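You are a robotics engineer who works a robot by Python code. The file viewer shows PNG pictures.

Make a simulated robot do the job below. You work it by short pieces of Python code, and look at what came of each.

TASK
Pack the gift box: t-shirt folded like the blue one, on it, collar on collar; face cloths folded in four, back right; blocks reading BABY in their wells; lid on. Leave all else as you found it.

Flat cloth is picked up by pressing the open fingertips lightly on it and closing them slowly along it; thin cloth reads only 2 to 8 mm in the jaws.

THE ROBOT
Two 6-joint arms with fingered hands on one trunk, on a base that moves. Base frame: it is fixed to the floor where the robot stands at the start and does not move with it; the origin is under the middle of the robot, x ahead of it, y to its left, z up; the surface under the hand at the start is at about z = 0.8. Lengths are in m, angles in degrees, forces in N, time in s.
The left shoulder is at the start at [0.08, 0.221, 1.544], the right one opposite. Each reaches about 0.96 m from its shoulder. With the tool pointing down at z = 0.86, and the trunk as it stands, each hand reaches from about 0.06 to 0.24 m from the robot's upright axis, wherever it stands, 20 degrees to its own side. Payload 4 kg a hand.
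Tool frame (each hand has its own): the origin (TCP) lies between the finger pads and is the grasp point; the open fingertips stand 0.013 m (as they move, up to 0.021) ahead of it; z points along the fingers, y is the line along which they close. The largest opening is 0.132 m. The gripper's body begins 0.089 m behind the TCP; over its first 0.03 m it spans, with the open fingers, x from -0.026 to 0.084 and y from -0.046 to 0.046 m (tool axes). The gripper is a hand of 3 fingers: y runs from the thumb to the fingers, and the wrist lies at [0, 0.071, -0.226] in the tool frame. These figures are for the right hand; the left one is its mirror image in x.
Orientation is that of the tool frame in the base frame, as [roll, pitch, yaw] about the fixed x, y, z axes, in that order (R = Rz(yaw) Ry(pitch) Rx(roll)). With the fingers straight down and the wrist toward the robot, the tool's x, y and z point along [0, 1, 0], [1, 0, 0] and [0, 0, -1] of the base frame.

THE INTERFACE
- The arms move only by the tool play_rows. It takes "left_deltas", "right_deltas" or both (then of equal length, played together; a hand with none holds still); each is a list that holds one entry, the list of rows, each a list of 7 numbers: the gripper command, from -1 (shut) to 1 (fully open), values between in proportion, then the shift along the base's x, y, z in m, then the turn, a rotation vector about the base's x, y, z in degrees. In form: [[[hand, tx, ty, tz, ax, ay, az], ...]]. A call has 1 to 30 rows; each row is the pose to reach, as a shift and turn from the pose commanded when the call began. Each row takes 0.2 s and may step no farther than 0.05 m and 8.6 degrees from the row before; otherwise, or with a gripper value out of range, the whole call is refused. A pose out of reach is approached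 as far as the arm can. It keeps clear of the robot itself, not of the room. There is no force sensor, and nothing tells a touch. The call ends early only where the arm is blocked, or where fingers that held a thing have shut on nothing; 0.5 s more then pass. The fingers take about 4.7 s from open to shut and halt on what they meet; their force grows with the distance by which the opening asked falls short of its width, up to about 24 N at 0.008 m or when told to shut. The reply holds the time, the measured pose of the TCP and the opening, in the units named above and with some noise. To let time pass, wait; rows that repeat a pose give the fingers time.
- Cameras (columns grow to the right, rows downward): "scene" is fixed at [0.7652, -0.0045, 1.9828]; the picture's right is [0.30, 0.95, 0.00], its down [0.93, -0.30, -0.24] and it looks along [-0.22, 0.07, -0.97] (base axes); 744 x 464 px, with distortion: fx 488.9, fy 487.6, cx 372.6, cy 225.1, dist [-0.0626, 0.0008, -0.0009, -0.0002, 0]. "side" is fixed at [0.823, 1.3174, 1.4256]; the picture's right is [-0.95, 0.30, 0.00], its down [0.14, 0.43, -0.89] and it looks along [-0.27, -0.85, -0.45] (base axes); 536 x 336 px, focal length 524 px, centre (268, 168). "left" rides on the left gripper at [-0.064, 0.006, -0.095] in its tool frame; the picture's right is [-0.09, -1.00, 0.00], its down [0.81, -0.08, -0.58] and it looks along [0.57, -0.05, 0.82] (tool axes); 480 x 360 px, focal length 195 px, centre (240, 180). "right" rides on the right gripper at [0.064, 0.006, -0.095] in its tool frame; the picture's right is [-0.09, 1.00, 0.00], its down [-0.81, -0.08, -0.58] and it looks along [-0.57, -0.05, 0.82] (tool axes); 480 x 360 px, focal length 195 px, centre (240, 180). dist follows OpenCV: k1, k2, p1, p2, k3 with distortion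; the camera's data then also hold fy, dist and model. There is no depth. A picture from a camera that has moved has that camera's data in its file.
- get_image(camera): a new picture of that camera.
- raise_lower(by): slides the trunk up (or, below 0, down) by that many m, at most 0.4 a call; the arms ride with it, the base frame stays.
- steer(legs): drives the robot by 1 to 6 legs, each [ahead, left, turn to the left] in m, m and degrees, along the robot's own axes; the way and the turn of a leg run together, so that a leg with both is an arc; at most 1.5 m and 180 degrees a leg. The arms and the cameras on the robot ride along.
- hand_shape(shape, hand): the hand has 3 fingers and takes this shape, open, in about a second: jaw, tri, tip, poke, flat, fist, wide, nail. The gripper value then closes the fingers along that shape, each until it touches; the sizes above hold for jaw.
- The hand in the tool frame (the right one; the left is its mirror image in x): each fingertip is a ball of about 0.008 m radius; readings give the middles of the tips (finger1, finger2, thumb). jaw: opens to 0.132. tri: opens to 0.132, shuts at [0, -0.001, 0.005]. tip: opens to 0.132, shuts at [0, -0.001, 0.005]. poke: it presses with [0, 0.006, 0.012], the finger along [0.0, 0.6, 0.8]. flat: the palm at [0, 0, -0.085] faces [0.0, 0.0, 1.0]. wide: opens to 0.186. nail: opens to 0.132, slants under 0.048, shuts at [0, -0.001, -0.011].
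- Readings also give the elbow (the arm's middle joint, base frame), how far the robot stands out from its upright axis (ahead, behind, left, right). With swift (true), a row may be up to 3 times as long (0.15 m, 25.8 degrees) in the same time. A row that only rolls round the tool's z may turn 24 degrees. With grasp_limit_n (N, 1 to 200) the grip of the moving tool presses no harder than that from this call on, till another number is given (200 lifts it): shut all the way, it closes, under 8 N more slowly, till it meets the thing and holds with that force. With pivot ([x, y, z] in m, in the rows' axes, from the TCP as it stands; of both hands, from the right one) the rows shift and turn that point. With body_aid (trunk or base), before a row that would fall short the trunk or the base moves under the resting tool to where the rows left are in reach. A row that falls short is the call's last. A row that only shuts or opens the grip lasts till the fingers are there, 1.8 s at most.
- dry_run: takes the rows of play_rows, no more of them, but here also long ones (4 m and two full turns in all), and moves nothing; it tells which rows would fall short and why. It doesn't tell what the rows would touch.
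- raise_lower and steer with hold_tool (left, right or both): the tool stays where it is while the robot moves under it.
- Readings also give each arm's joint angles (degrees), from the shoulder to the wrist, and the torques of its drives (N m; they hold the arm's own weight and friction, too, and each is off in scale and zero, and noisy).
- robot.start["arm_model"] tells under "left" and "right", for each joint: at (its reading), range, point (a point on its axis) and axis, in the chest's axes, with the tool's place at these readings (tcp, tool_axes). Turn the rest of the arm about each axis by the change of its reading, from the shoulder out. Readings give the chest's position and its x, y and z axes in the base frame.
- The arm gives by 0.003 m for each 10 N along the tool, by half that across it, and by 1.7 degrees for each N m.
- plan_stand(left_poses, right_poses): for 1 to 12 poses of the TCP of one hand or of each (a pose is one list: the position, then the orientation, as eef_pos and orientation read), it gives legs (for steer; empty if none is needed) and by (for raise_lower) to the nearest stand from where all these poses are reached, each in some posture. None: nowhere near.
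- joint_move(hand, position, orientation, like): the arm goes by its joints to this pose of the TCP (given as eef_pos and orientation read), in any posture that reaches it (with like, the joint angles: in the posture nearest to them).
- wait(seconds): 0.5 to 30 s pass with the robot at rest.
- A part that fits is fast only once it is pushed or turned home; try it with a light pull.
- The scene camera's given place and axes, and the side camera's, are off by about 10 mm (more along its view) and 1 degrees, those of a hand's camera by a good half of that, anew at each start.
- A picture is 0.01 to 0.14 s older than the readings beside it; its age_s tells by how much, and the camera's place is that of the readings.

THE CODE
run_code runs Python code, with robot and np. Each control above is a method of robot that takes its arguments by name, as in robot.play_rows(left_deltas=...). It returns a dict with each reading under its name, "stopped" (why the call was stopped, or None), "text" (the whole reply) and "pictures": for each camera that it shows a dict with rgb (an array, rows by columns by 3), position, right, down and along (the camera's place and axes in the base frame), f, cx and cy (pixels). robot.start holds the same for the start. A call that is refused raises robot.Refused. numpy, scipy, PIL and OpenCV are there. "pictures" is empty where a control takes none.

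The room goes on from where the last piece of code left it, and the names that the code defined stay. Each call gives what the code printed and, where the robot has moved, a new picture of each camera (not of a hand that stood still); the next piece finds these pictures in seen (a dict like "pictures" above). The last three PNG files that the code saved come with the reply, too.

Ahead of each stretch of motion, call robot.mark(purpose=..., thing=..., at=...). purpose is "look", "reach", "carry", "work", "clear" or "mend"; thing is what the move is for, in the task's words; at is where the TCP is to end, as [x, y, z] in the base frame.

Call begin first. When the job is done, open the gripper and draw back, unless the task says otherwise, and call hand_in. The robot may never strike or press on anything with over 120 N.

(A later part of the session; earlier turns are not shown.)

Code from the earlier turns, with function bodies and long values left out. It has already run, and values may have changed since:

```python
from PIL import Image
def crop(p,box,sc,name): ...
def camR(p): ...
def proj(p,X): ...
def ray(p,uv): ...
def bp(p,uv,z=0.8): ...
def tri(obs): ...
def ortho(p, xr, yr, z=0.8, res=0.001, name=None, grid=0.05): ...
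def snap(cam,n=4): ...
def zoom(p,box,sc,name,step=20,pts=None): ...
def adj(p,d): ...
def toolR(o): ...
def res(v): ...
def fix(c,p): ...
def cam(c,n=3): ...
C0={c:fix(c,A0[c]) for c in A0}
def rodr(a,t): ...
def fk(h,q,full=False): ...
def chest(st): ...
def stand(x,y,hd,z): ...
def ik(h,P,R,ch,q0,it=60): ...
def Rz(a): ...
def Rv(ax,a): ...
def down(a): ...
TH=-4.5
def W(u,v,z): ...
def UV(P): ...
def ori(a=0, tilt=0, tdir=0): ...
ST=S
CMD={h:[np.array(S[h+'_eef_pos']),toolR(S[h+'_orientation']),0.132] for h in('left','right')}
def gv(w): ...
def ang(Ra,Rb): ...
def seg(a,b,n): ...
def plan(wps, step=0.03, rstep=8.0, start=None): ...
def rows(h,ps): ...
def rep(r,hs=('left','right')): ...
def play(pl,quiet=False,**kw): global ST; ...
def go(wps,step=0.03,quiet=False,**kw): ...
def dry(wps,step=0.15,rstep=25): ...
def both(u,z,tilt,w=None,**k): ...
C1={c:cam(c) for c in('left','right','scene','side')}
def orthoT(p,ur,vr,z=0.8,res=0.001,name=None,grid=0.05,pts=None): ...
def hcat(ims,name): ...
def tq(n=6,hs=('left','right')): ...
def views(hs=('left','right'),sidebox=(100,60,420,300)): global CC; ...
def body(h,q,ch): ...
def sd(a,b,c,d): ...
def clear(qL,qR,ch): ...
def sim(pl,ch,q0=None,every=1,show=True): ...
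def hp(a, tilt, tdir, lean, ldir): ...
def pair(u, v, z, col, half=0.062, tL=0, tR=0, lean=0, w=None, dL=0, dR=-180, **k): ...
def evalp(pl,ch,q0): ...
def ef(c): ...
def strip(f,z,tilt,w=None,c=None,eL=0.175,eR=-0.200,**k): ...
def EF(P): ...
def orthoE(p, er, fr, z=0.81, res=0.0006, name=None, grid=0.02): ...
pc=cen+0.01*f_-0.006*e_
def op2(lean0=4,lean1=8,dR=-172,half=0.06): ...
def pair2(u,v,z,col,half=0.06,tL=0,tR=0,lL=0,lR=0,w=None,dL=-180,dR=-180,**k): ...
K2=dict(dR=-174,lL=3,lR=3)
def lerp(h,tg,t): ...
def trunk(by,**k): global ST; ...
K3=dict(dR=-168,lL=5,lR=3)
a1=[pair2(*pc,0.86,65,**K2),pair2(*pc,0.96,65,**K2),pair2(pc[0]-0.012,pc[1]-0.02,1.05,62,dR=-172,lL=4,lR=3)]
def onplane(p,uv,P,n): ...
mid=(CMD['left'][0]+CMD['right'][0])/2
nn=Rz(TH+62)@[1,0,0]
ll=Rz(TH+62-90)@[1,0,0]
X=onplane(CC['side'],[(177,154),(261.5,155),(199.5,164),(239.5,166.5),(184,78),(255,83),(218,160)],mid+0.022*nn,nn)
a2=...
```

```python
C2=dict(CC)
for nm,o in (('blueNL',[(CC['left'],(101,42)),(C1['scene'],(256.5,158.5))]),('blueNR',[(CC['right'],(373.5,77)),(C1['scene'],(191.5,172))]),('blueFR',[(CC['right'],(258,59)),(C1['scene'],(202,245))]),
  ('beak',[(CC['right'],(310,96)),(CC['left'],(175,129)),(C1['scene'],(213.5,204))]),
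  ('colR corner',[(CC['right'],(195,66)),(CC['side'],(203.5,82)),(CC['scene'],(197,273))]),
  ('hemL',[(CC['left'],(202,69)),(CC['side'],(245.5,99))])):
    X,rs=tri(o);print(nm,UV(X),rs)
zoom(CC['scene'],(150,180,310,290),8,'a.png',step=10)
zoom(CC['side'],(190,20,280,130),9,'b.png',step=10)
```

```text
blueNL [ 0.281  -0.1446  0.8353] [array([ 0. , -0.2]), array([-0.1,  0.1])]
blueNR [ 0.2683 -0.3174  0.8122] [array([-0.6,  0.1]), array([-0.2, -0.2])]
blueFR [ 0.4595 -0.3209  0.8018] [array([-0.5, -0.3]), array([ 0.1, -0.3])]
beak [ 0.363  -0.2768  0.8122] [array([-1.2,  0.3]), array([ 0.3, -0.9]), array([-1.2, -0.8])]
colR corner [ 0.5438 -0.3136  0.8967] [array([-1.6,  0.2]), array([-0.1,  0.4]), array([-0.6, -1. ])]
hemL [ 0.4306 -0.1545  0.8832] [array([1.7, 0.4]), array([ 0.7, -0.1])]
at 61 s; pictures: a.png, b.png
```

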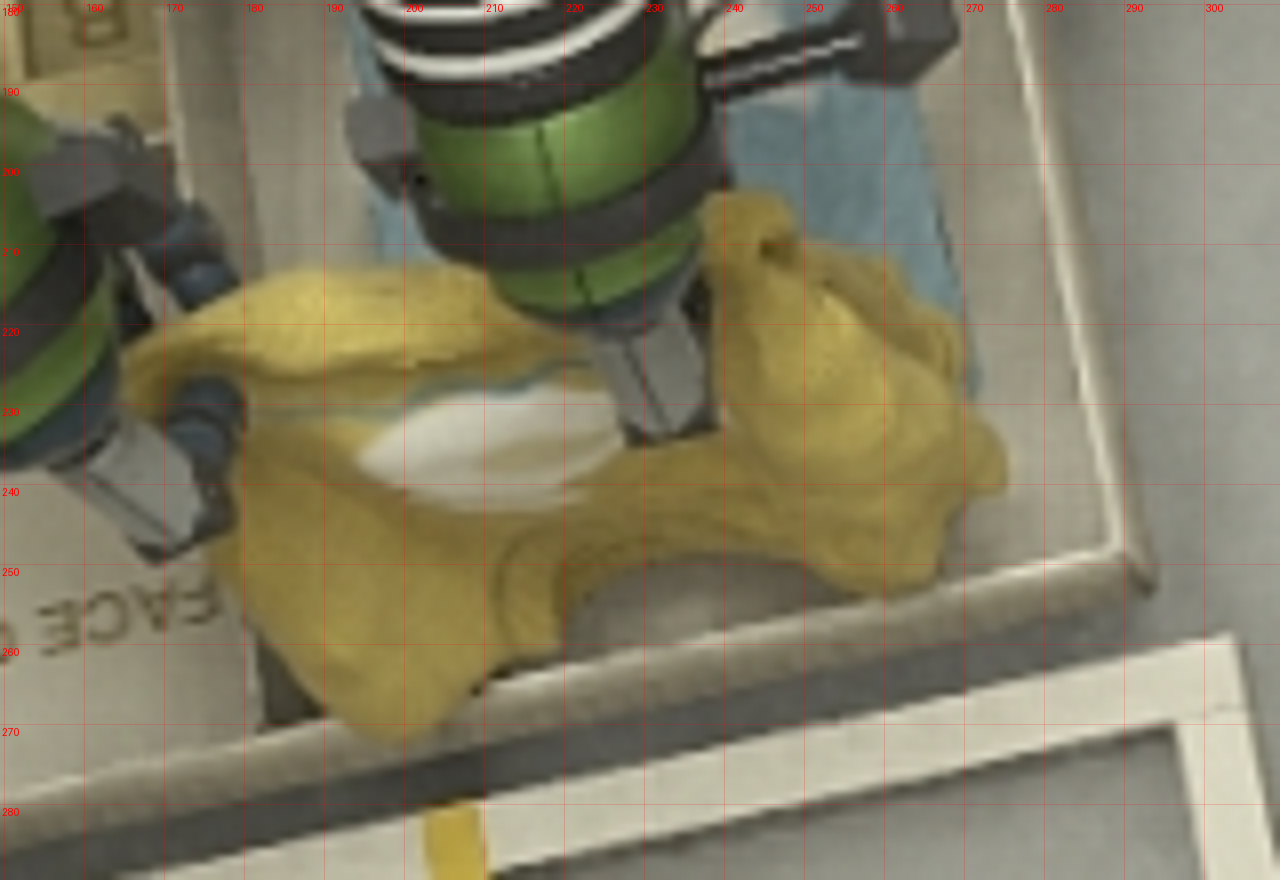

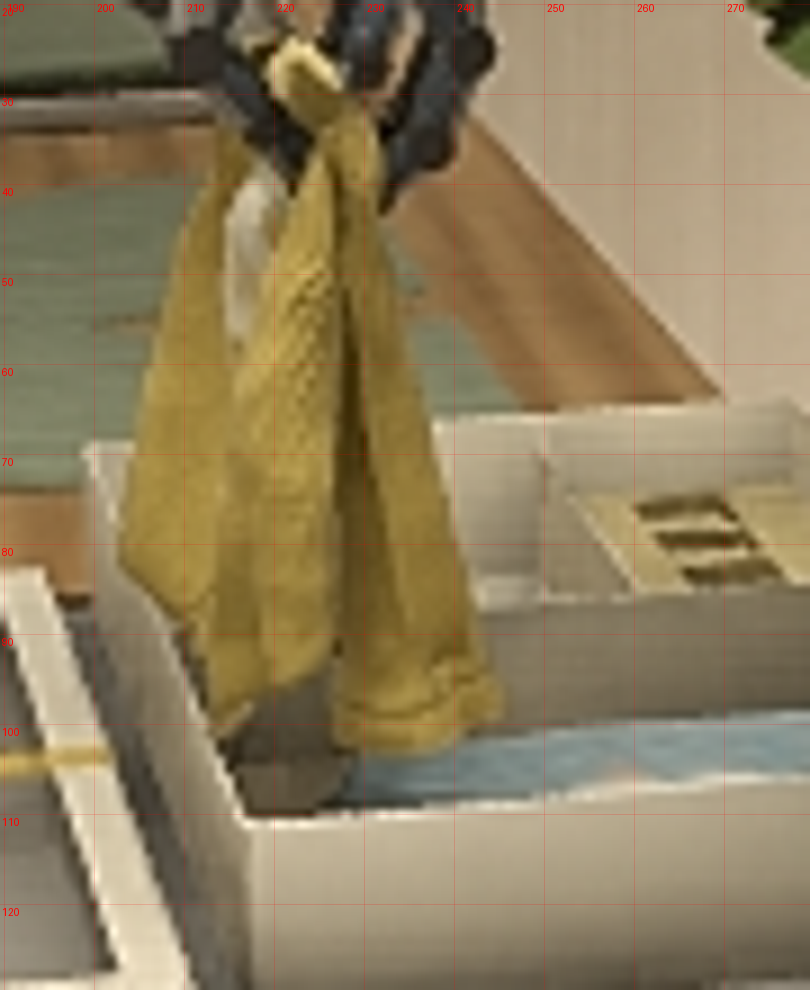

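```python
K4=dict(dR=-166,lL=5,lR=3)
vb=-0.227
b1=[pair2(0.55,vb,1.085,0,**K4),pair2(0.588,vb,1.07,0,**K4),pair2(0.588,vb,1.042,0,**K4),pair2(0.56,vb,1.036,0,**K4),pair2(0.50,vb,1.025,0,**K3),pair2(0.43,vb,0.995,0,**K3)]
b2=[pair2(0.37,vb,0.945,0,dR=-174,lL=5,lR=3),pair2(0.32,vb,0.89,0,dR=-178,lL=5,lR=3),pair2(0.285,vb,0.848,0,dR=-178,lL=5,lR=3)]
sim(plan(b1+b2,0.05,12),chest(ST),every=1);
```

```text
0  l [-48, 34, 94, -23, -93, -143] e0.000 dq6 r [20, 13, 128, 21, -104, 164] e0.000 dq7 (np.float64(0.032), 3, 3)
1  l [-46, 37, 88, -22, -90, -144] e0.000 dq6 r [19, 17, 122, 21, -103, 164] e0.000 dq6 (np.float64(0.033), 3, 3)
2  l [-44, 41, 79, -21, -85, -144] e0.000 dq9 r [18, 20, 114, 20, -98, 163] e0.000 dq8 (np.float64(0.033), 3, 3)
3  l [-44, 39, 77, -21, -81, -142] e0.000 dq3 r [18, 18, 113, 19, -94, 162] e0.000 dq4 (np.float64(0.034), 3, 3)
4  l [-45, 35, 83, -22, -84, -142] e0.000 dq5 r [19, 14, 117, 20, -95, 161] e0.000 dq5 (np.float64(0.034), 3, 3)
5  l [-47, 32, 88, -23, -86, -140] e0.000 dq5 r [20, 9, 122, 20, -95, 161] e0.000 dq5 (np.float64(0.033), 3, 3)
6  l [-50, 28, 93, -24, -88, -139] e0.000 dq5 r [21, 5, 127, 20, -95, 161] e0.000 dq5 (np.float64(0.032), 3, 3)
7  l [-53, 24, 97, -26, -89, -137] e0.000 dq4 r [22, -1, 131, 21, -94, 160] e0.000 dq6 (np.float64(0.033), 3, 3)
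8  l [-56, 20, 101, -27, -90, -134] e0.000 dq4 r [25, -8, 135, 22, -92, 157] e0.000 dq6 (np.float64(0.034), 3, 3)
9  l [-59, 16, 102, -29, -89, -131] e0.000 dq4 r [26, -15, 136, 21, -87, 156] e0.000 dq7 (np.float64(0.032), 3, 3)
10  l [-62, 12, 103, -30, -87, -127] e0.000 dq4 r [28, -21, 137, 21, -81, 155] e0.000 dq7 (np.float64(0.03), 3, 3)
11  l [-65, 9, 102, -32, -85, -123] e0.000 dq4 r [31, -27, 136, 22, -75, 152] e0.000 dq6 (np.float64(0.029), 3, 3)
12  l [-68, 6, 101, -33, -84, -118] e0.000 dq5 r [33, -32, 134, 23, -69, 148] e0.000 dq6 (np.float64(0.029), 3, 2)
13  l [-70, 5, 99, -34, -82, -115] e0.000 dq4 r [36, -35, 132, 25, -66, 143] e0.000 dq5 (np.float64(0.026), 3, 2)
14  l [-72, 3, 97, -35, -81, -111] e0.000 dq4 r [40, -37, 130, 28, -63, 137] e0.000 dq6 (np.float64(0.022), 3, 2)
worst 0.0 clear (np.float64(0.022), 3, 2)
at 61 s; pictures: none, as the robot has not moved
```

```python
rr=dry(b1+b2)
if 'every row is in reach' in rr['text']:
    r=go(b1,step=0.016)
    views(sidebox=(150,0,350,160))
```

```text
9 right hand would fall short: row 8, 9 (row 8: the arm would meet the robot's body; short by 0.063 m and 3.0 degrees; no clear posture reaches the last pose from here; it does with the base 0.1 m ahead and 0.0 to the left; it does with the tool turned by [-1.0, -30.0, -2.0] degrees about the base axes; with body_aid the robot looks for a place from which the rows are in reach)
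left fingertips at the last pose, as now bent (base frame): [[0.258, -0.177, 0.845], [0.258, -0.201, 0.847], [0.279, -0.19, 0.849]]
right fingertips at the last pose, as now bent (base frame): [[0.248, -0.32, 0.846], [0.249, -0.296, 0.847], [0.269, -0.309, 0.848]]
at 61 s; pictures: scene, side
```

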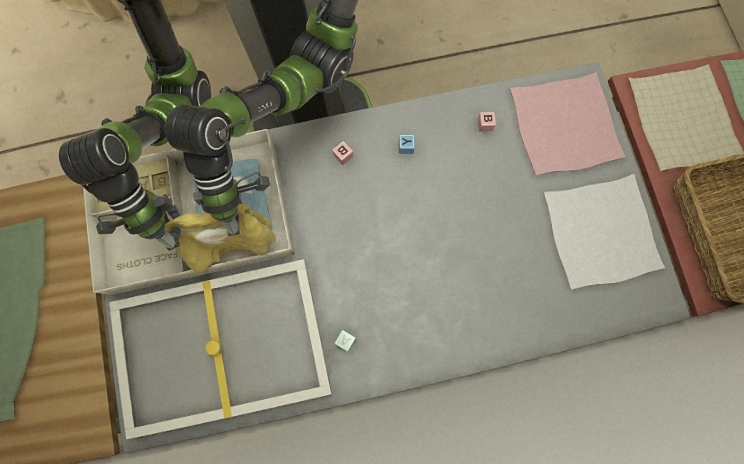

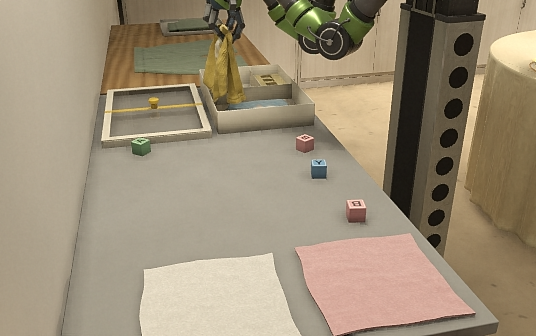

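```python
sc=C0['scene']
for z in(0.0,0.15,0.3): print(z,bp(sc,[(130,25),(100,25),(60,12),(250,125),(372,105)],z).round(2).tolist())
print(bp(C0['side'],[(470,200),(500,225),(535,248)],0.1).round(2))
zoom(C2['scene'],(0,0,400,160),3.5,'a.png',step=0)
ch=stand(-0.105,0.0023,0,1.419)
w0=pair2(0.47,vb,1.028,0,w=0,**K4);st={h:list(w0[h]) for h in('left','right')}
b2=[pair2(0.43,vb,0.995,0,**K4),pair2(0.37,vb,0.945,0,tL=5,tR=5,dR=-170,lL=5,lR=3),pair2(0.32,vb,0.89,0,tL=10,tR=10,dR=-174,lL=5,lR=3),pair2(0.285,vb,0.848,0,tL=12,tR=12,dR=-176,lL=5,lR=3)]
sim(plan([w0]+b2,0.05,12,start=st),ch);
```

```text
0.0 [[-0.94, -0.69, 0.0], [-0.99, -0.83, -0.0], [-1.13, -1.01, 0.0], [-0.26, -0.26, 0.0], [-0.19, 0.28, 0.0]]
0.15 [[-0.81, -0.64, 0.15], [-0.85, -0.77, 0.15], [-0.99, -0.94, 0.15], [-0.18, -0.25, 0.15], [-0.11, 0.25, 0.15]]
0.3 [[-0.68, -0.59, 0.3], [-0.72, -0.71, 0.3], [-0.84, -0.86, 0.3], [-0.1, -0.23, 0.3], [-0.04, 0.23, 0.3]]
[[-0.81 -0.53  0.1 ]
 [-0.8  -0.3   0.1 ]
 [-0.82 -0.1   0.1 ]]
0  l [-44, 36, 81, -21, -82, -142] e0.000 dq19 r [17, 14, 115, 19, -92, 161] e0.000 dq20 (np.float64(0.034), 3, 3)
1  l [-46, 32, 83, -22, -82, -141] e0.000 dq3 r [18, 10, 117, 20, -91, 160] e0.000 dq4 (np.float64(0.034), 3, 3)
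2  l [-47, 29, 86, -23, -81, -139] e0.000 dq3 r [19, 6, 119, 20, -89, 159] e0.000 dq4 (np.float64(0.035), 3, 3)
3  l [-50, 24, 90, -26, -79, -136] e0.000 dq6 r [20, -1, 123, 20, -83, 158] e0.000 dq8 (np.float64(0.033), 3, 3)
4  l [-53, 18, 93, -30, -77, -131] e0.000 dq5 r [22, -9, 126, 21, -76, 156] e0.000 dq8 (np.float64(0.032), 3, 3)
5  l [-56, 14, 93, -35, -74, -126] e0.000 dq5 r [23, -16, 126, 23, -68, 154] e0.000 dq8 (np.float64(0.031), 3, 3)
6  l [-60, 10, 93, -39, -71, -120] e0.000 dq6 r [25, -22, 126, 25, -59, 150] e0.000 dq9 (np.float64(0.031), 3, 3)
7  l [-62, 8, 92, -42, -70, -116] e0.000 dq4 r [27, -26, 124, 28, -54, 146] e0.000 dq5 (np.float64(0.032), 3, 3)
8  l [-65, 6, 90, -45, -69, -111] e0.000 dq5 r [29, -29, 122, 32, -49, 141] e0.000 dq5 (np.float64(0.033), 3, 3)
worst 0.0 clear (np.float64(0.031), 3, 3)
at 61 s; pictures: a.png
```

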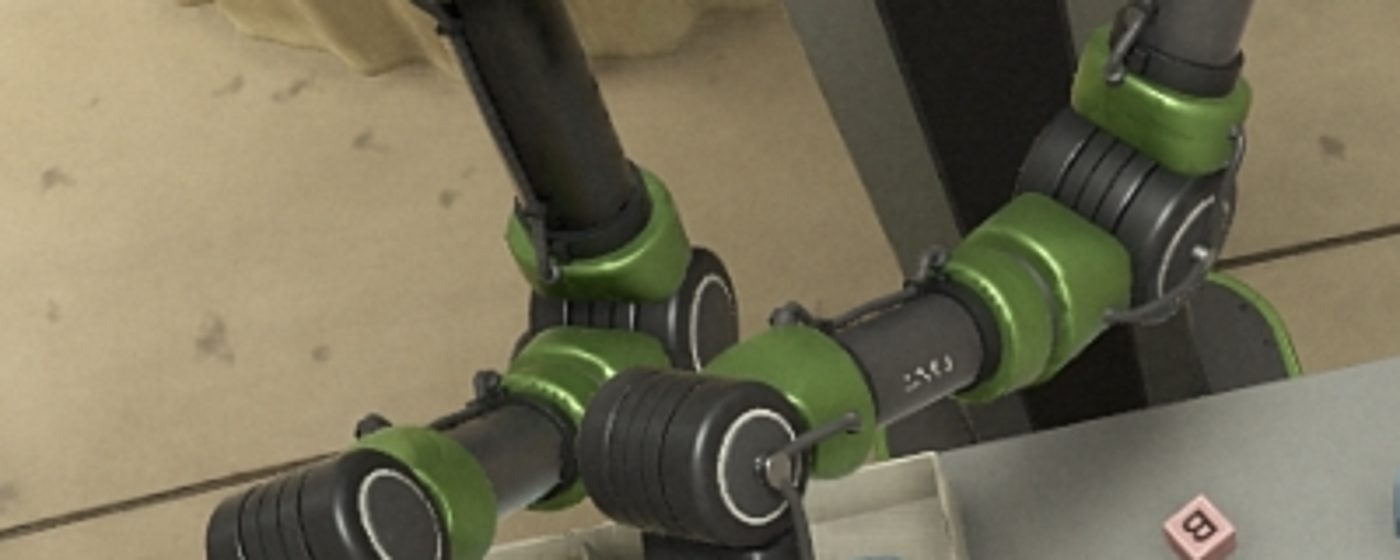

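```python
b1=[pair2(0.55,vb,1.085,0,**K4),pair2(0.586,vb,1.07,0,**K4),pair2(0.586,vb,1.042,0,**K4),pair2(0.56,vb,1.034,0,**K4),pair2(0.50,vb,1.02,0,**K4),pair2(0.43,vb,0.99,0,**K4)]
b2=[pair2(0.37,vb,0.945,0,tL=4,tR=4,dR=-170,lL=5,lR=3),pair2(0.32,vb,0.89,0,tL=8,tR=8,dR=-174,lL=5,lR=3),pair2(0.285,vb,0.848,0,tL=8,tR=8,dR=-176,lL=5,lR=3)]
sim(plan(b1+b2,0.05,12),stand(-0.126,0.0023,0,1.419),every=2)
def resync(r,hs=('left','right')):
    for h in hs:
        CMD[h][0]=np.array(r[h+'_eef_pos'])-W(-0.0015,-0.0005,0.0015); CMD[h][1]=toolR(r[h+'_orientation'])
def drive(legs,hold=None):
    global ST
    old=np.array(ST['robot x, y, heading'])
    r=robot.steer(legs=legs,**({'hold_tool':hold} if hold else {}));ST=r
    if r['stopped']:print(r['text'])
    new=np.array(r['robot x, y, heading']);R=Rz(new[2]-old[2])
    for h in CMD:
        if hold not in(h,'both'):
            CMD[h][0]=R@(CMD[h][0]-[old[0],old[1],0])+[new[0],new[1],0];CMD[h][1]=R@CMD[h][1]
    rep(r);return r
r=drive([[-0.125,0,0]],'both')
dry(b1+b2);
```

```text
0  l [-40, 47, 69, -19, -80, -145] e0.000 dq31 r [15, 27, 105, 17, -95, 165] e0.000 dq30 (np.float64(0.032), 3, 3)
2  l [-37, 59, 44, -18, -66, -144] e0.000 dq15 r [14, 35, 89, 17, -87, 162] e0.000 dq9 (np.float64(0.033), 3, 3)
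4  l [-38, 52, 51, -19, -67, -143] e0.000 dq11 r [15, 29, 93, 18, -85, 161] e0.000 dq6 (np.float64(0.034), 3, 3)
6  l [-41, 42, 68, -20, -75, -143] e0.000 dq8 r [16, 20, 105, 18, -88, 161] e0.000 dq6 (np.float64(0.034), 3, 3)
8  l [-45, 31, 81, -22, -79, -140] e0.000 dq6 r [18, 9, 115, 20, -88, 159] e0.000 dq6 (np.float64(0.035), 3, 3)
10  l [-51, 21, 89, -28, -76, -133] e0.000 dq5 r [20, -5, 123, 20, -77, 158] e0.000 dq7 (np.float64(0.031), 3, 3)
12  l [-57, 13, 91, -36, -71, -123] e0.000 dq5 r [23, -18, 123, 22, -62, 154] e0.000 dq8 (np.float64(0.029), 3, 3)
14  l [-61, 9, 88, -39, -68, -116] e0.000 dq4 r [25, -24, 120, 25, -54, 150] e0.000 dq4 (np.float64(0.03), 3, 3)
worst 0.0001 clear (np.float64(0.029), 3, 3)
left uvz [ 0.4806 -0.1691  1.077 ] err mm [-1.4 -2.1  2. ] rot 0.2 gap 0.0136 q [-42.4, 41.8, 0.0, 78.3, -20.1, -84.6, -144.8]
   tips [[-0.0109, 0.0115, 0.0046], [0.0123, 0.0105, 0.0036], [0.0004, -0.0107, 0.0008]] tipz [1.0715 1.0745 1.0762] tq [0.35, 21.79, -0.39, 8.06, -0.35, 0.41, 0.21]
right uvz [ 0.4807 -0.2876  1.0761] err mm [-1.3 -0.6  1.1] rot 0.3 gap 0.0136 q [15.9, 22.2, 0.0, 113.2, 17.0, -97.4, 165.7]
   tips [[0.0116, 0.0108, 0.003], [-0.0125, 0.0116, 0.0035], [0.0002, -0.0089, 0.0002]] tipz [1.0725 1.0731 1.076 ] tq [0.35, 20.81, 0.64, 10.97, 0.16, 0.67, 0.14]
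t 64.6 chest [-0.1208, -0.0021, 1.419] base [-0.1267, -0.001, -0.0]
9 right hand would fall short: row 9 (row 9: the arm would meet the robot's body; short by 0.014 m and 0.0 degrees; the last pose is in reach with the trunk moved by -0.1 m; with body_aid the robot looks for a place from which the rows are in reach)
left fingertips at the last pose, as now bent (base frame): [[0.258, -0.177, 0.843], [0.259, -0.2, 0.846], [0.279, -0.19, 0.85]]
right fingertips at the last pose, as now bent (base frame): [[0.249, -0.32, 0.844], [0.249, -0.297, 0.845], [0.269, -0.309, 0.85]]
at 65 s; pictures: scene, side
```

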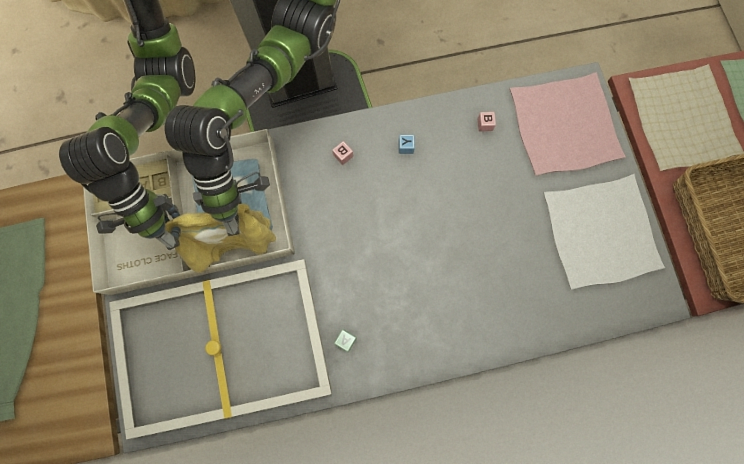

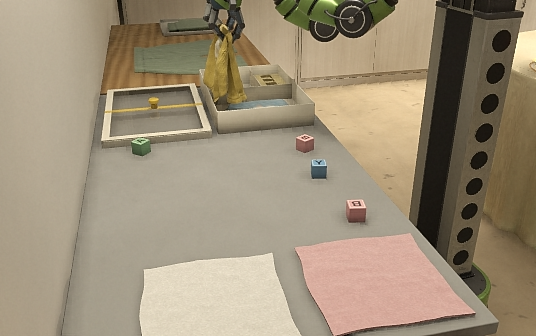

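```python
b2=[pair2(0.37,vb,0.945,0,dR=-170,lL=5,lR=2),pair2(0.32,vb,0.89,0,dR=-176,lL=5,lR=1),pair2(0.282,vb,0.845,0,dR=-180,lL=5,lR=1)]
rr=dry(b1+b2)
if 'every row is in reach' in rr['text']:
    r=go(b1,step=0.016)
    views(sidebox=(150,0,350,160))
```

```text
9 every row is in reach
left fingertips at the last pose, as now bent (base frame): [[0.255, -0.176, 0.842], [0.255, -0.2, 0.844], [0.276, -0.189, 0.846]]
right fingertips at the last pose, as now bent (base frame): [[0.245, -0.32, 0.843], [0.247, -0.296, 0.844], [0.266, -0.309, 0.845]]
left uvz [ 0.4277 -0.1672  0.9922] err mm [-2.3 -0.2  2.2] rot 0.1 gap 0.0136 q [-45.5, 30.6, 0.0, 83.1, -22.2, -79.6, -139.8]
   tips [[-0.0109, 0.0115, 0.0046], [0.0123, 0.0105, 0.0036], [0.0004, -0.0107, 0.0008]] tipz [0.9866 0.9897 0.9914] tq [0.91, 19.44, 0.31, 8.34, -0.34, 0.36, 0.19]
right uvz [ 0.4281 -0.2872  0.9913] err mm [-1.9 -0.2  1.3] rot 0.3 gap 0.0136 q [17.7, 8.5, 0.0, 116.3, 19.3, -88.3, 159.5]
   tips [[0.0116, 0.0108, 0.003], [-0.0125, 0.0116, 0.0035], [0.0002, -0.0089, 0.0002]] tipz [0.9876 0.9883 0.9912] tq [0.26, 16.71, 0.85, 10.96, 0.19, 0.71, 0.1]
t 70.6 chest [-0.1219, -0.0019, 1.419] base [-0.1267, -0.001, -0.0]
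at 71 s; pictures: scene, right, left, side, a.png, b.png
```

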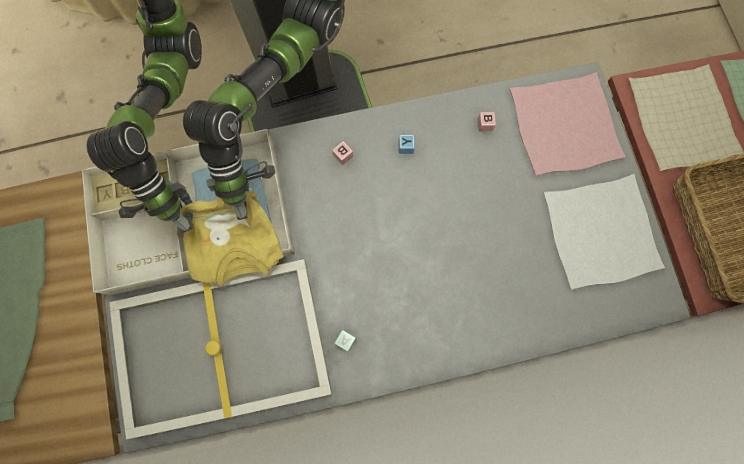

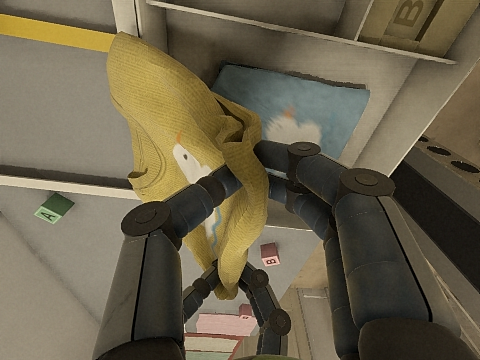

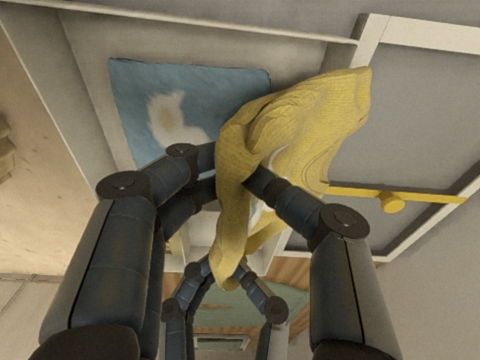

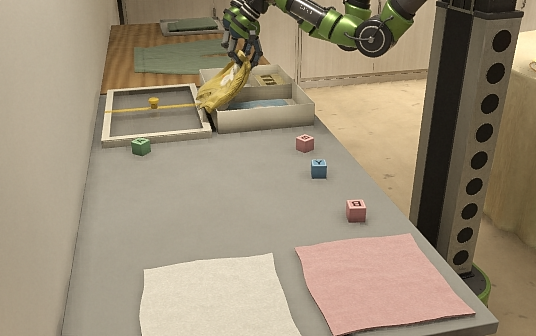

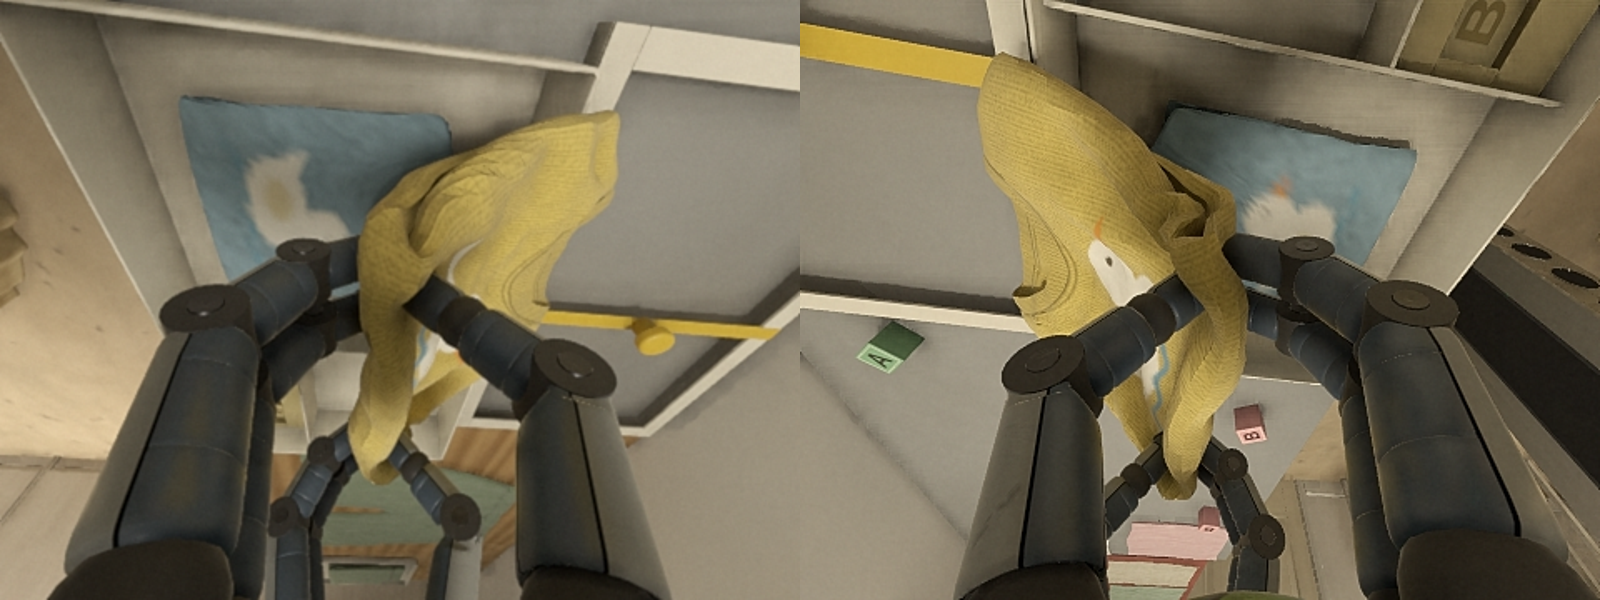

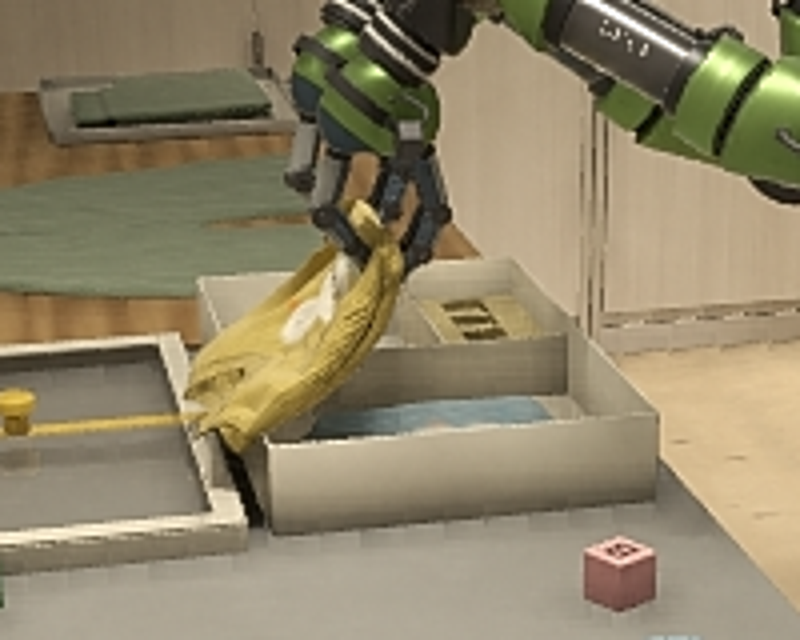

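```python
print(UV(bp(CC['scene'],[(192,278),(284,258),(219,285),(267,276)],0.865)))
b2=[pair2(0.37,vb,0.945,0,dR=-170,lL=5,lR=2),pair2(0.32,vb,0.895,0,dR=-176,lL=5,lR=1),pair2(0.29,vb,0.862,0,dR=-179,lL=5,lR=1)]
r=go(b2,step=0.014)
views(sidebox=(150,0,350,160))
orthoT(CC['scene'],(0.2,0.58),(-0.39,-0.07),0.835,0.0004,'c.png',grid=0.02,pts=[(0.486,-0.274),(0.486,-0.177),(0.272,-0.315),(0.274,-0.147),(0.459,-0.14),(0.465,-0.316)]);
```

```text
[[ 0.5489 -0.3363  0.865 ]
 [ 0.5499 -0.1186  0.865 ]
 [ 0.5787 -0.277   0.865 ]
 [ 0.5825 -0.1648  0.865 ]]
left uvz [ 0.2872 -0.1668  0.8641] err mm [-2.8  0.2  2.1] rot 0.1 gap 0.0136 q [-57.0, 11.8, 0.0, 89.5, -29.3, -73.2, -124.1]
   tips [[-0.0109, 0.0115, 0.0046], [0.0123, 0.0105, 0.0036], [0.0004, -0.0107, 0.0008]] tipz [0.8585 0.8616 0.8633] tq [0.67, 13.14, -0.62, 7.66, -0.37, 0.28, 0.17]
right uvz [ 0.2883 -0.2873  0.864 ] err mm [-1.7 -0.3  2. ] rot 0.4 gap 0.0128 q [19.9, -19.2, 0.0, 121.9, 12.4, -64.8, 162.2]
   tips [[0.0116, 0.0108, 0.003], [-0.0118, 0.0114, 0.0038], [0.0002, -0.0089, 0.0002]] tipz [0.8609 0.8604 0.8638] tq [1.1, 2.34, 0.74, 11.38, 0.22, 0.76, 0.04]
t 75.1 chest [-0.1237, -0.0013, 1.419] base [-0.1267, -0.001, -0.0]
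at 75 s; pictures: scene, right, left, side, a.png, b.png, c.png
```

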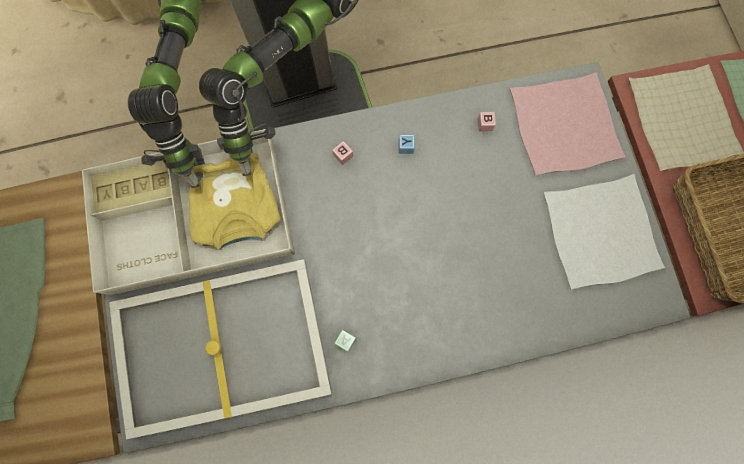

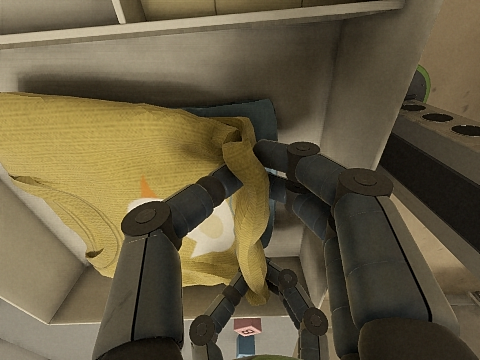

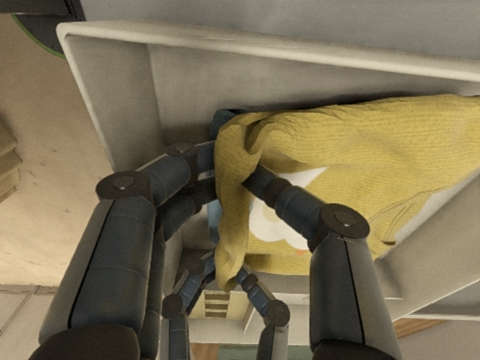

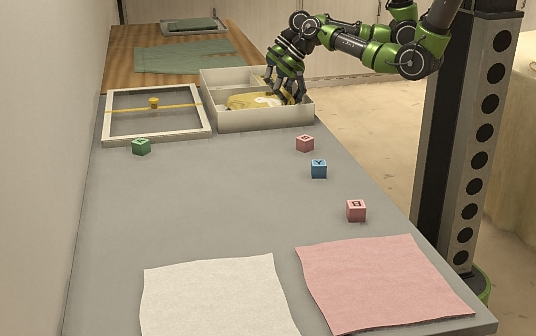

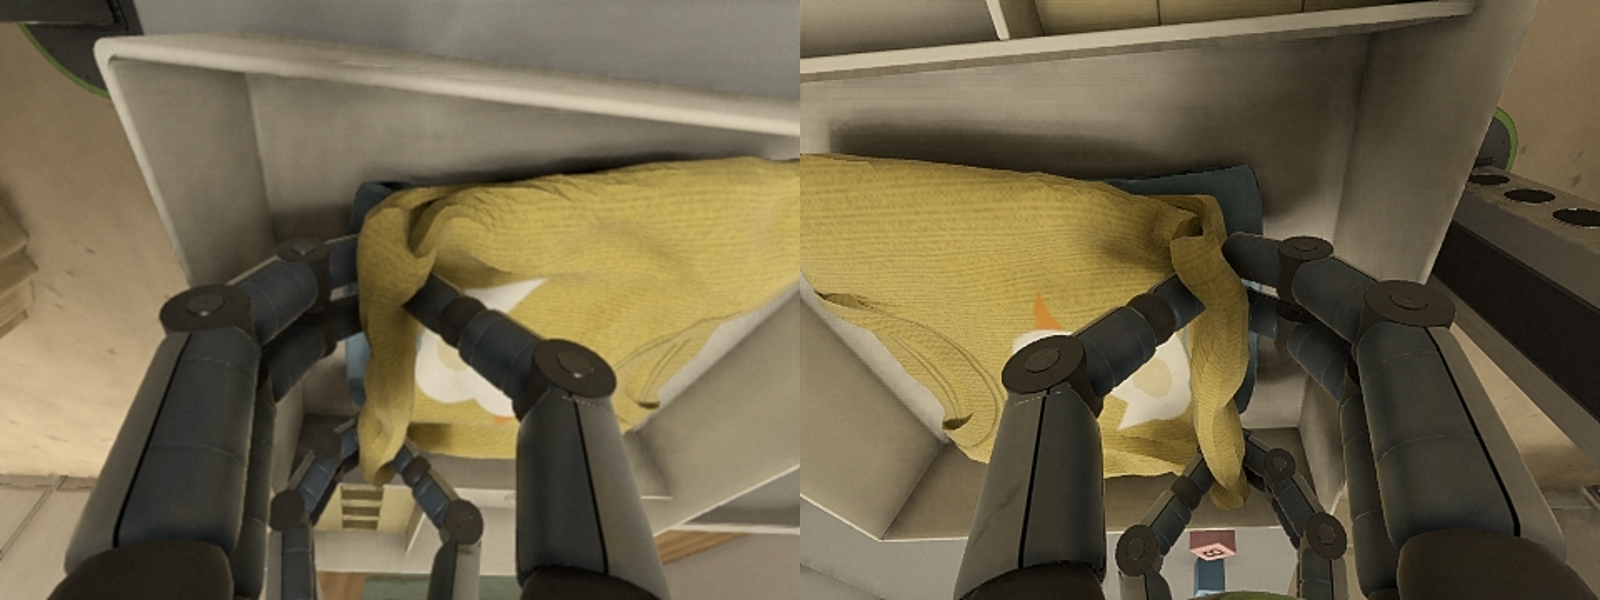

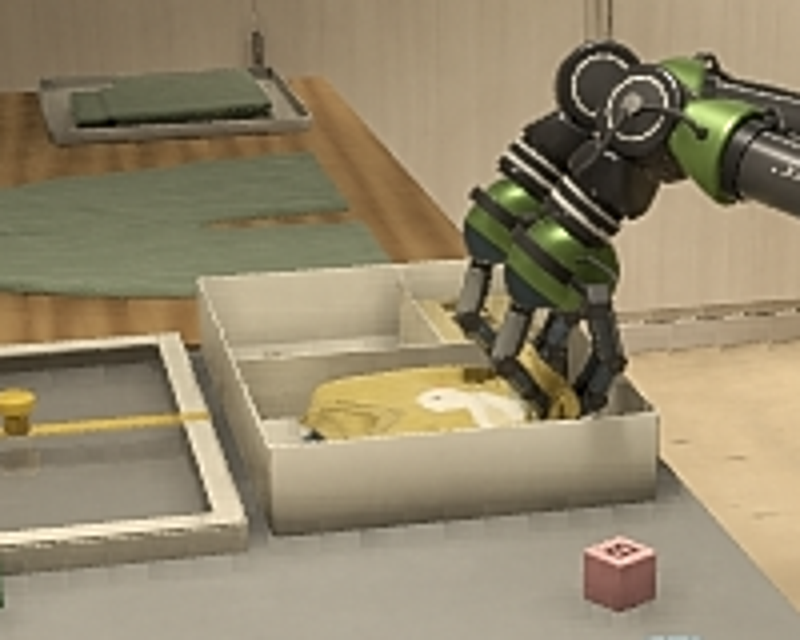

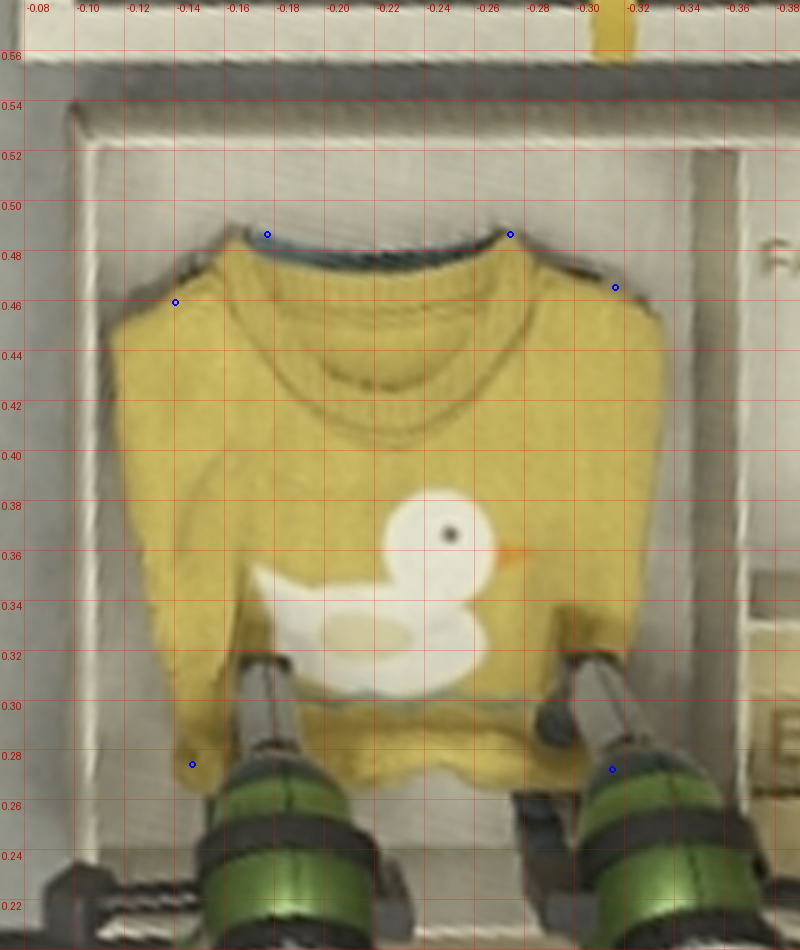

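```python
K5=dict(dR=-180,lL=5,lR=1)
c1=[pair2(0.290,vb,0.846,0,n=2,**K5)]
c2=[pair2(0.290,vb,0.848,0,w=0.04,n=7,**K5),pair2(0.281,vb,0.862,0,w=0.044,**K5),pair2(0.281,vb,0.885,0,w=0.05,**K5),pair2(0.30,vb,0.925,0,w=0.05,**K5)]
rr=dry(c1+c2)
if 'every row is in reach' in rr['text']:
    go(c1,step=0.012,quiet=True)
    robot.mark(purpose='clear',thing='t-shirt',at=[float(x) for x in W(0.30,vb,0.925)])
    r=go(c2,step=0.014)
    views(sidebox=(150,0,350,160))
    BL=[(0.486,-0.274),(0.486,-0.177),(0.272,-0.315),(0.274,-0.147),(0.459,-0.14),(0.465,-0.316)]
    orthoT(CC['scene'],(0.2,0.58),(-0.39,-0.07),0.835,0.0004,'c.png',grid=0.02,pts=BL);
```

```text
12 every row is in reach
left fingertips at the last pose, as now bent (base frame): [[0.273, -0.178, 0.922], [0.273, -0.201, 0.924], [0.294, -0.191, 0.926]]
right fingertips at the last pose, as now bent (base frame): [[0.263, -0.321, 0.923], [0.265, -0.297, 0.923], [0.284, -0.311, 0.925]]
left uvz [ 0.2981 -0.1673  0.9269] err mm [-1.9 -0.3  1.9] rot 0.1 gap 0.0505 q [-56.0, 14.5, 0.0, 96.5, -27.8, -81.3, -129.8]
   tips [[-0.0122, 0.0327, 0.0045], [0.0114, 0.033, 0.0049], [0.0, -0.0337, 0.0038]] tipz [0.9213 0.923  0.9231] tq [0.85, 14.63, 0.07, 8.8, -0.38, 0.17, 0.21]
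right uvz [ 0.298  -0.287   0.9262] err mm [-2.  -0.   1.2] rot 0.4 gap 0.0496 q [19.0, -15.7, 0.0, 129.8, 10.3, -75.6, 166.5]
   tips [[0.0116, 0.0334, 0.0043], [-0.0118, 0.0328, 0.0059], [0.0002, -0.0333, 0.004]] tipz [0.9219 0.9207 0.922 ] tq [0.08, 5.46, 0.92, 11.96, 0.11, 0.6, 0.13]
t 81.7 chest [-0.1232, -0.0015, 1.419] base [-0.1267, -0.001, -0.0]
at 82 s; pictures: scene, right, left, side, a.png, b.png, c.png
```

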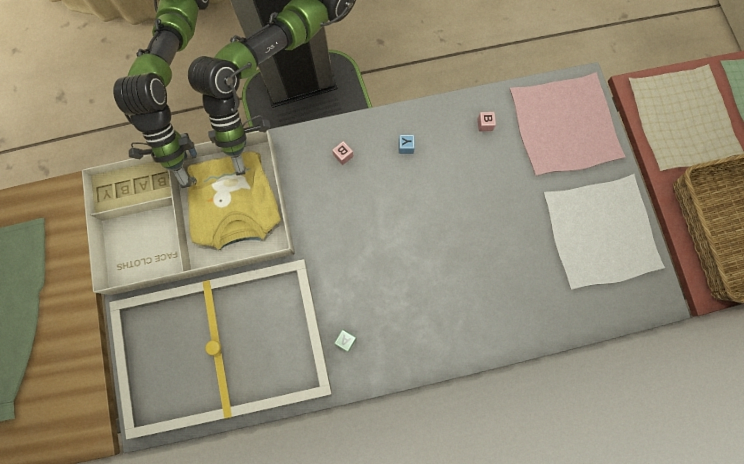

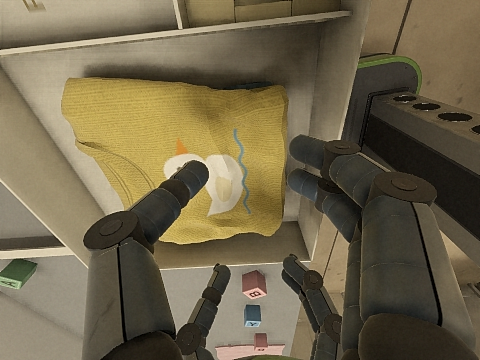

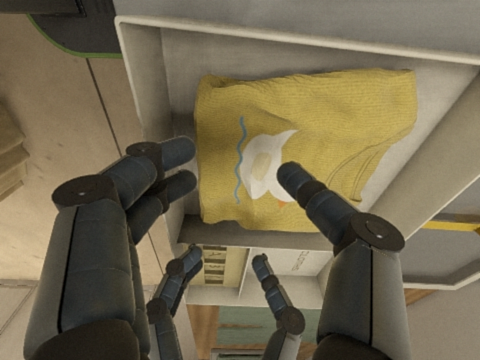

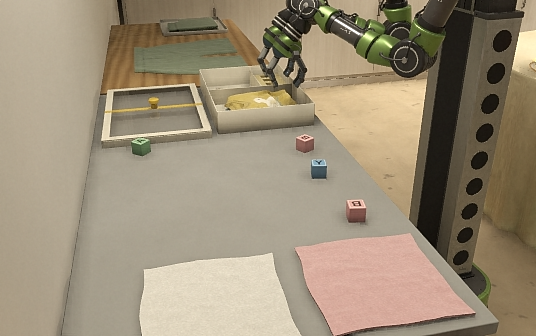

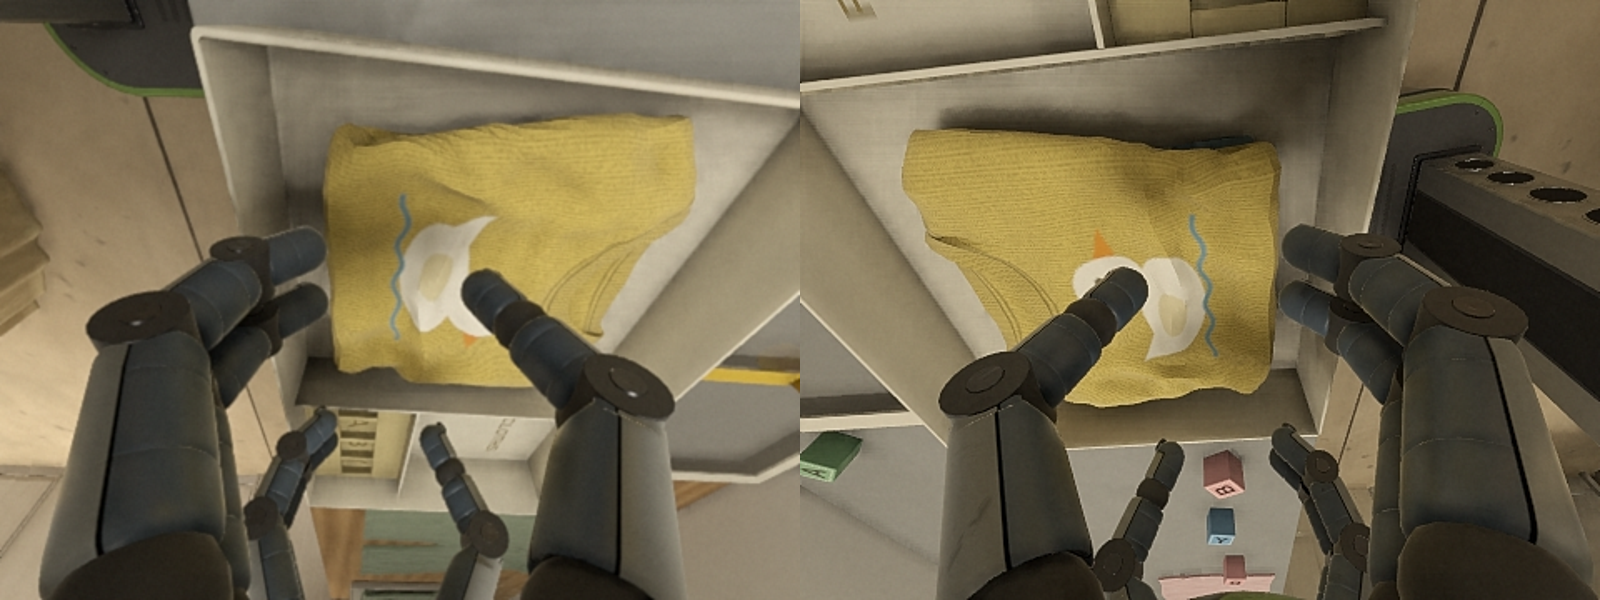

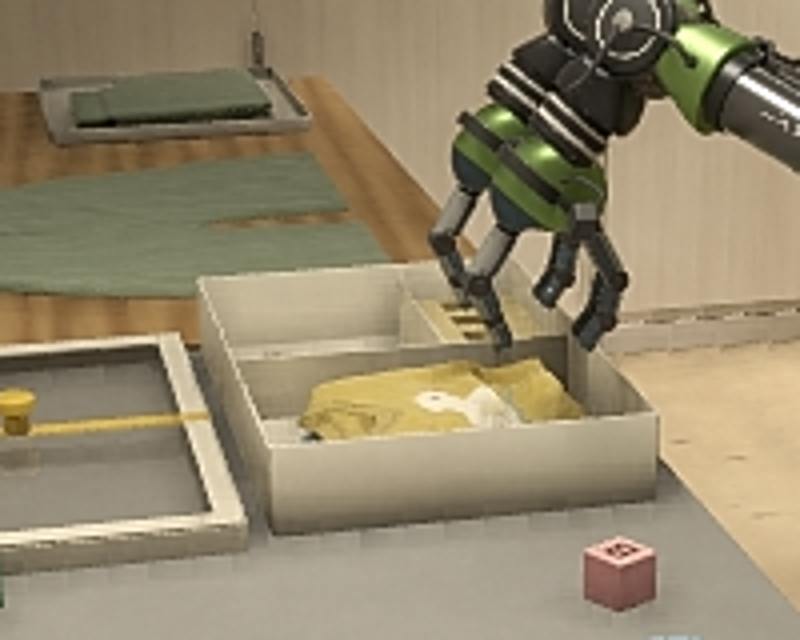

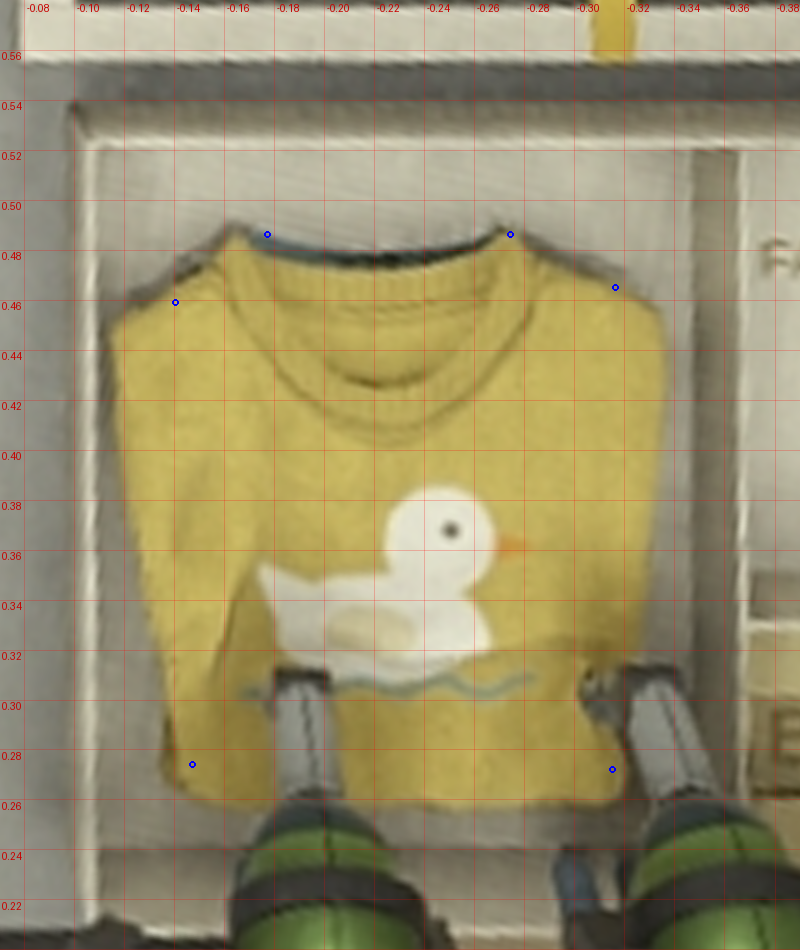

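```python
C3=dict(CC)
def scn(u,v,z=0.835): return proj(CC['scene'],W(u,v,z))
for nm,o in (('shL',[(CC['left'],(414,70)),(CC['scene'],scn(0.451,-0.114))]),('shR',[(CC['right'],(69,78)),(CC['scene'],scn(0.453,-0.336))]),
  ('nearL',[(CC['left'],(204,75)),(CC['right'],(278,233))]),('nearR',[(CC['left'],(204,222)),(CC['right'],(284,87))]),
  ('waveL',[(CC['left'],(241.5,117)),(CC['right'],(249.5,213))]),('waveR',[(CC['left'],(237.5,203)),(CC['right'],(234.5,129))]),
  ('tail',[(CC['left'],(297.5,130)),(CC['right'],(208,216)),(CC['scene'],scn(0.355,-0.173))]),('beak',[(CC['left'],(280,208)),(CC['right'],(178,138)),(CC['scene'],scn(0.361,-0.283))])):
    X,rs=tri(o);print(nm,UV(X),rs)
zoom(CC['left'],(100,0,480,280),3.5,'a.png');zoom(CC['right'],(0,0,380,280),3.5,'b.png')
s=cam('side',8);zoom(s,(195,60,320,135),10,'c.png',step=0)
```

```text
shL [ 0.4476 -0.116   0.8224] [array([ 0.1, -0.2]), array([-0.1,  0.1])]
shR [ 0.4502 -0.339   0.8248] [array([-0.6, -0.5]), array([ 0.2, -0. ])]
nearL [ 0.2647 -0.1333  0.8467] [array([-2.3, -0.1]), array([-1.3, -0.1])]
nearR [ 0.2627 -0.3179  0.8485] [array([-0.4,  0. ]), array([-0.7,  0. ])]
waveL [ 0.2996 -0.1673  0.8389] [array([-0.2, -0. ]), array([-0.1,  0. ])]
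waveR [ 0.3066 -0.2833  0.8404] [array([-0., -0.]), array([-0.1, -0. ])]
tail [ 0.3551 -0.172   0.8422] [array([ 0.8, -1.3]), array([-1.5, -0.8]), array([-0.3, -0.9])]
beak [ 0.3628 -0.2812  0.8441] [array([ 0.2, -1. ]), array([-1.4, -0.1]), array([-0.4, -0.5])]
at 82 s; pictures: a.png, b.png, c.png
```

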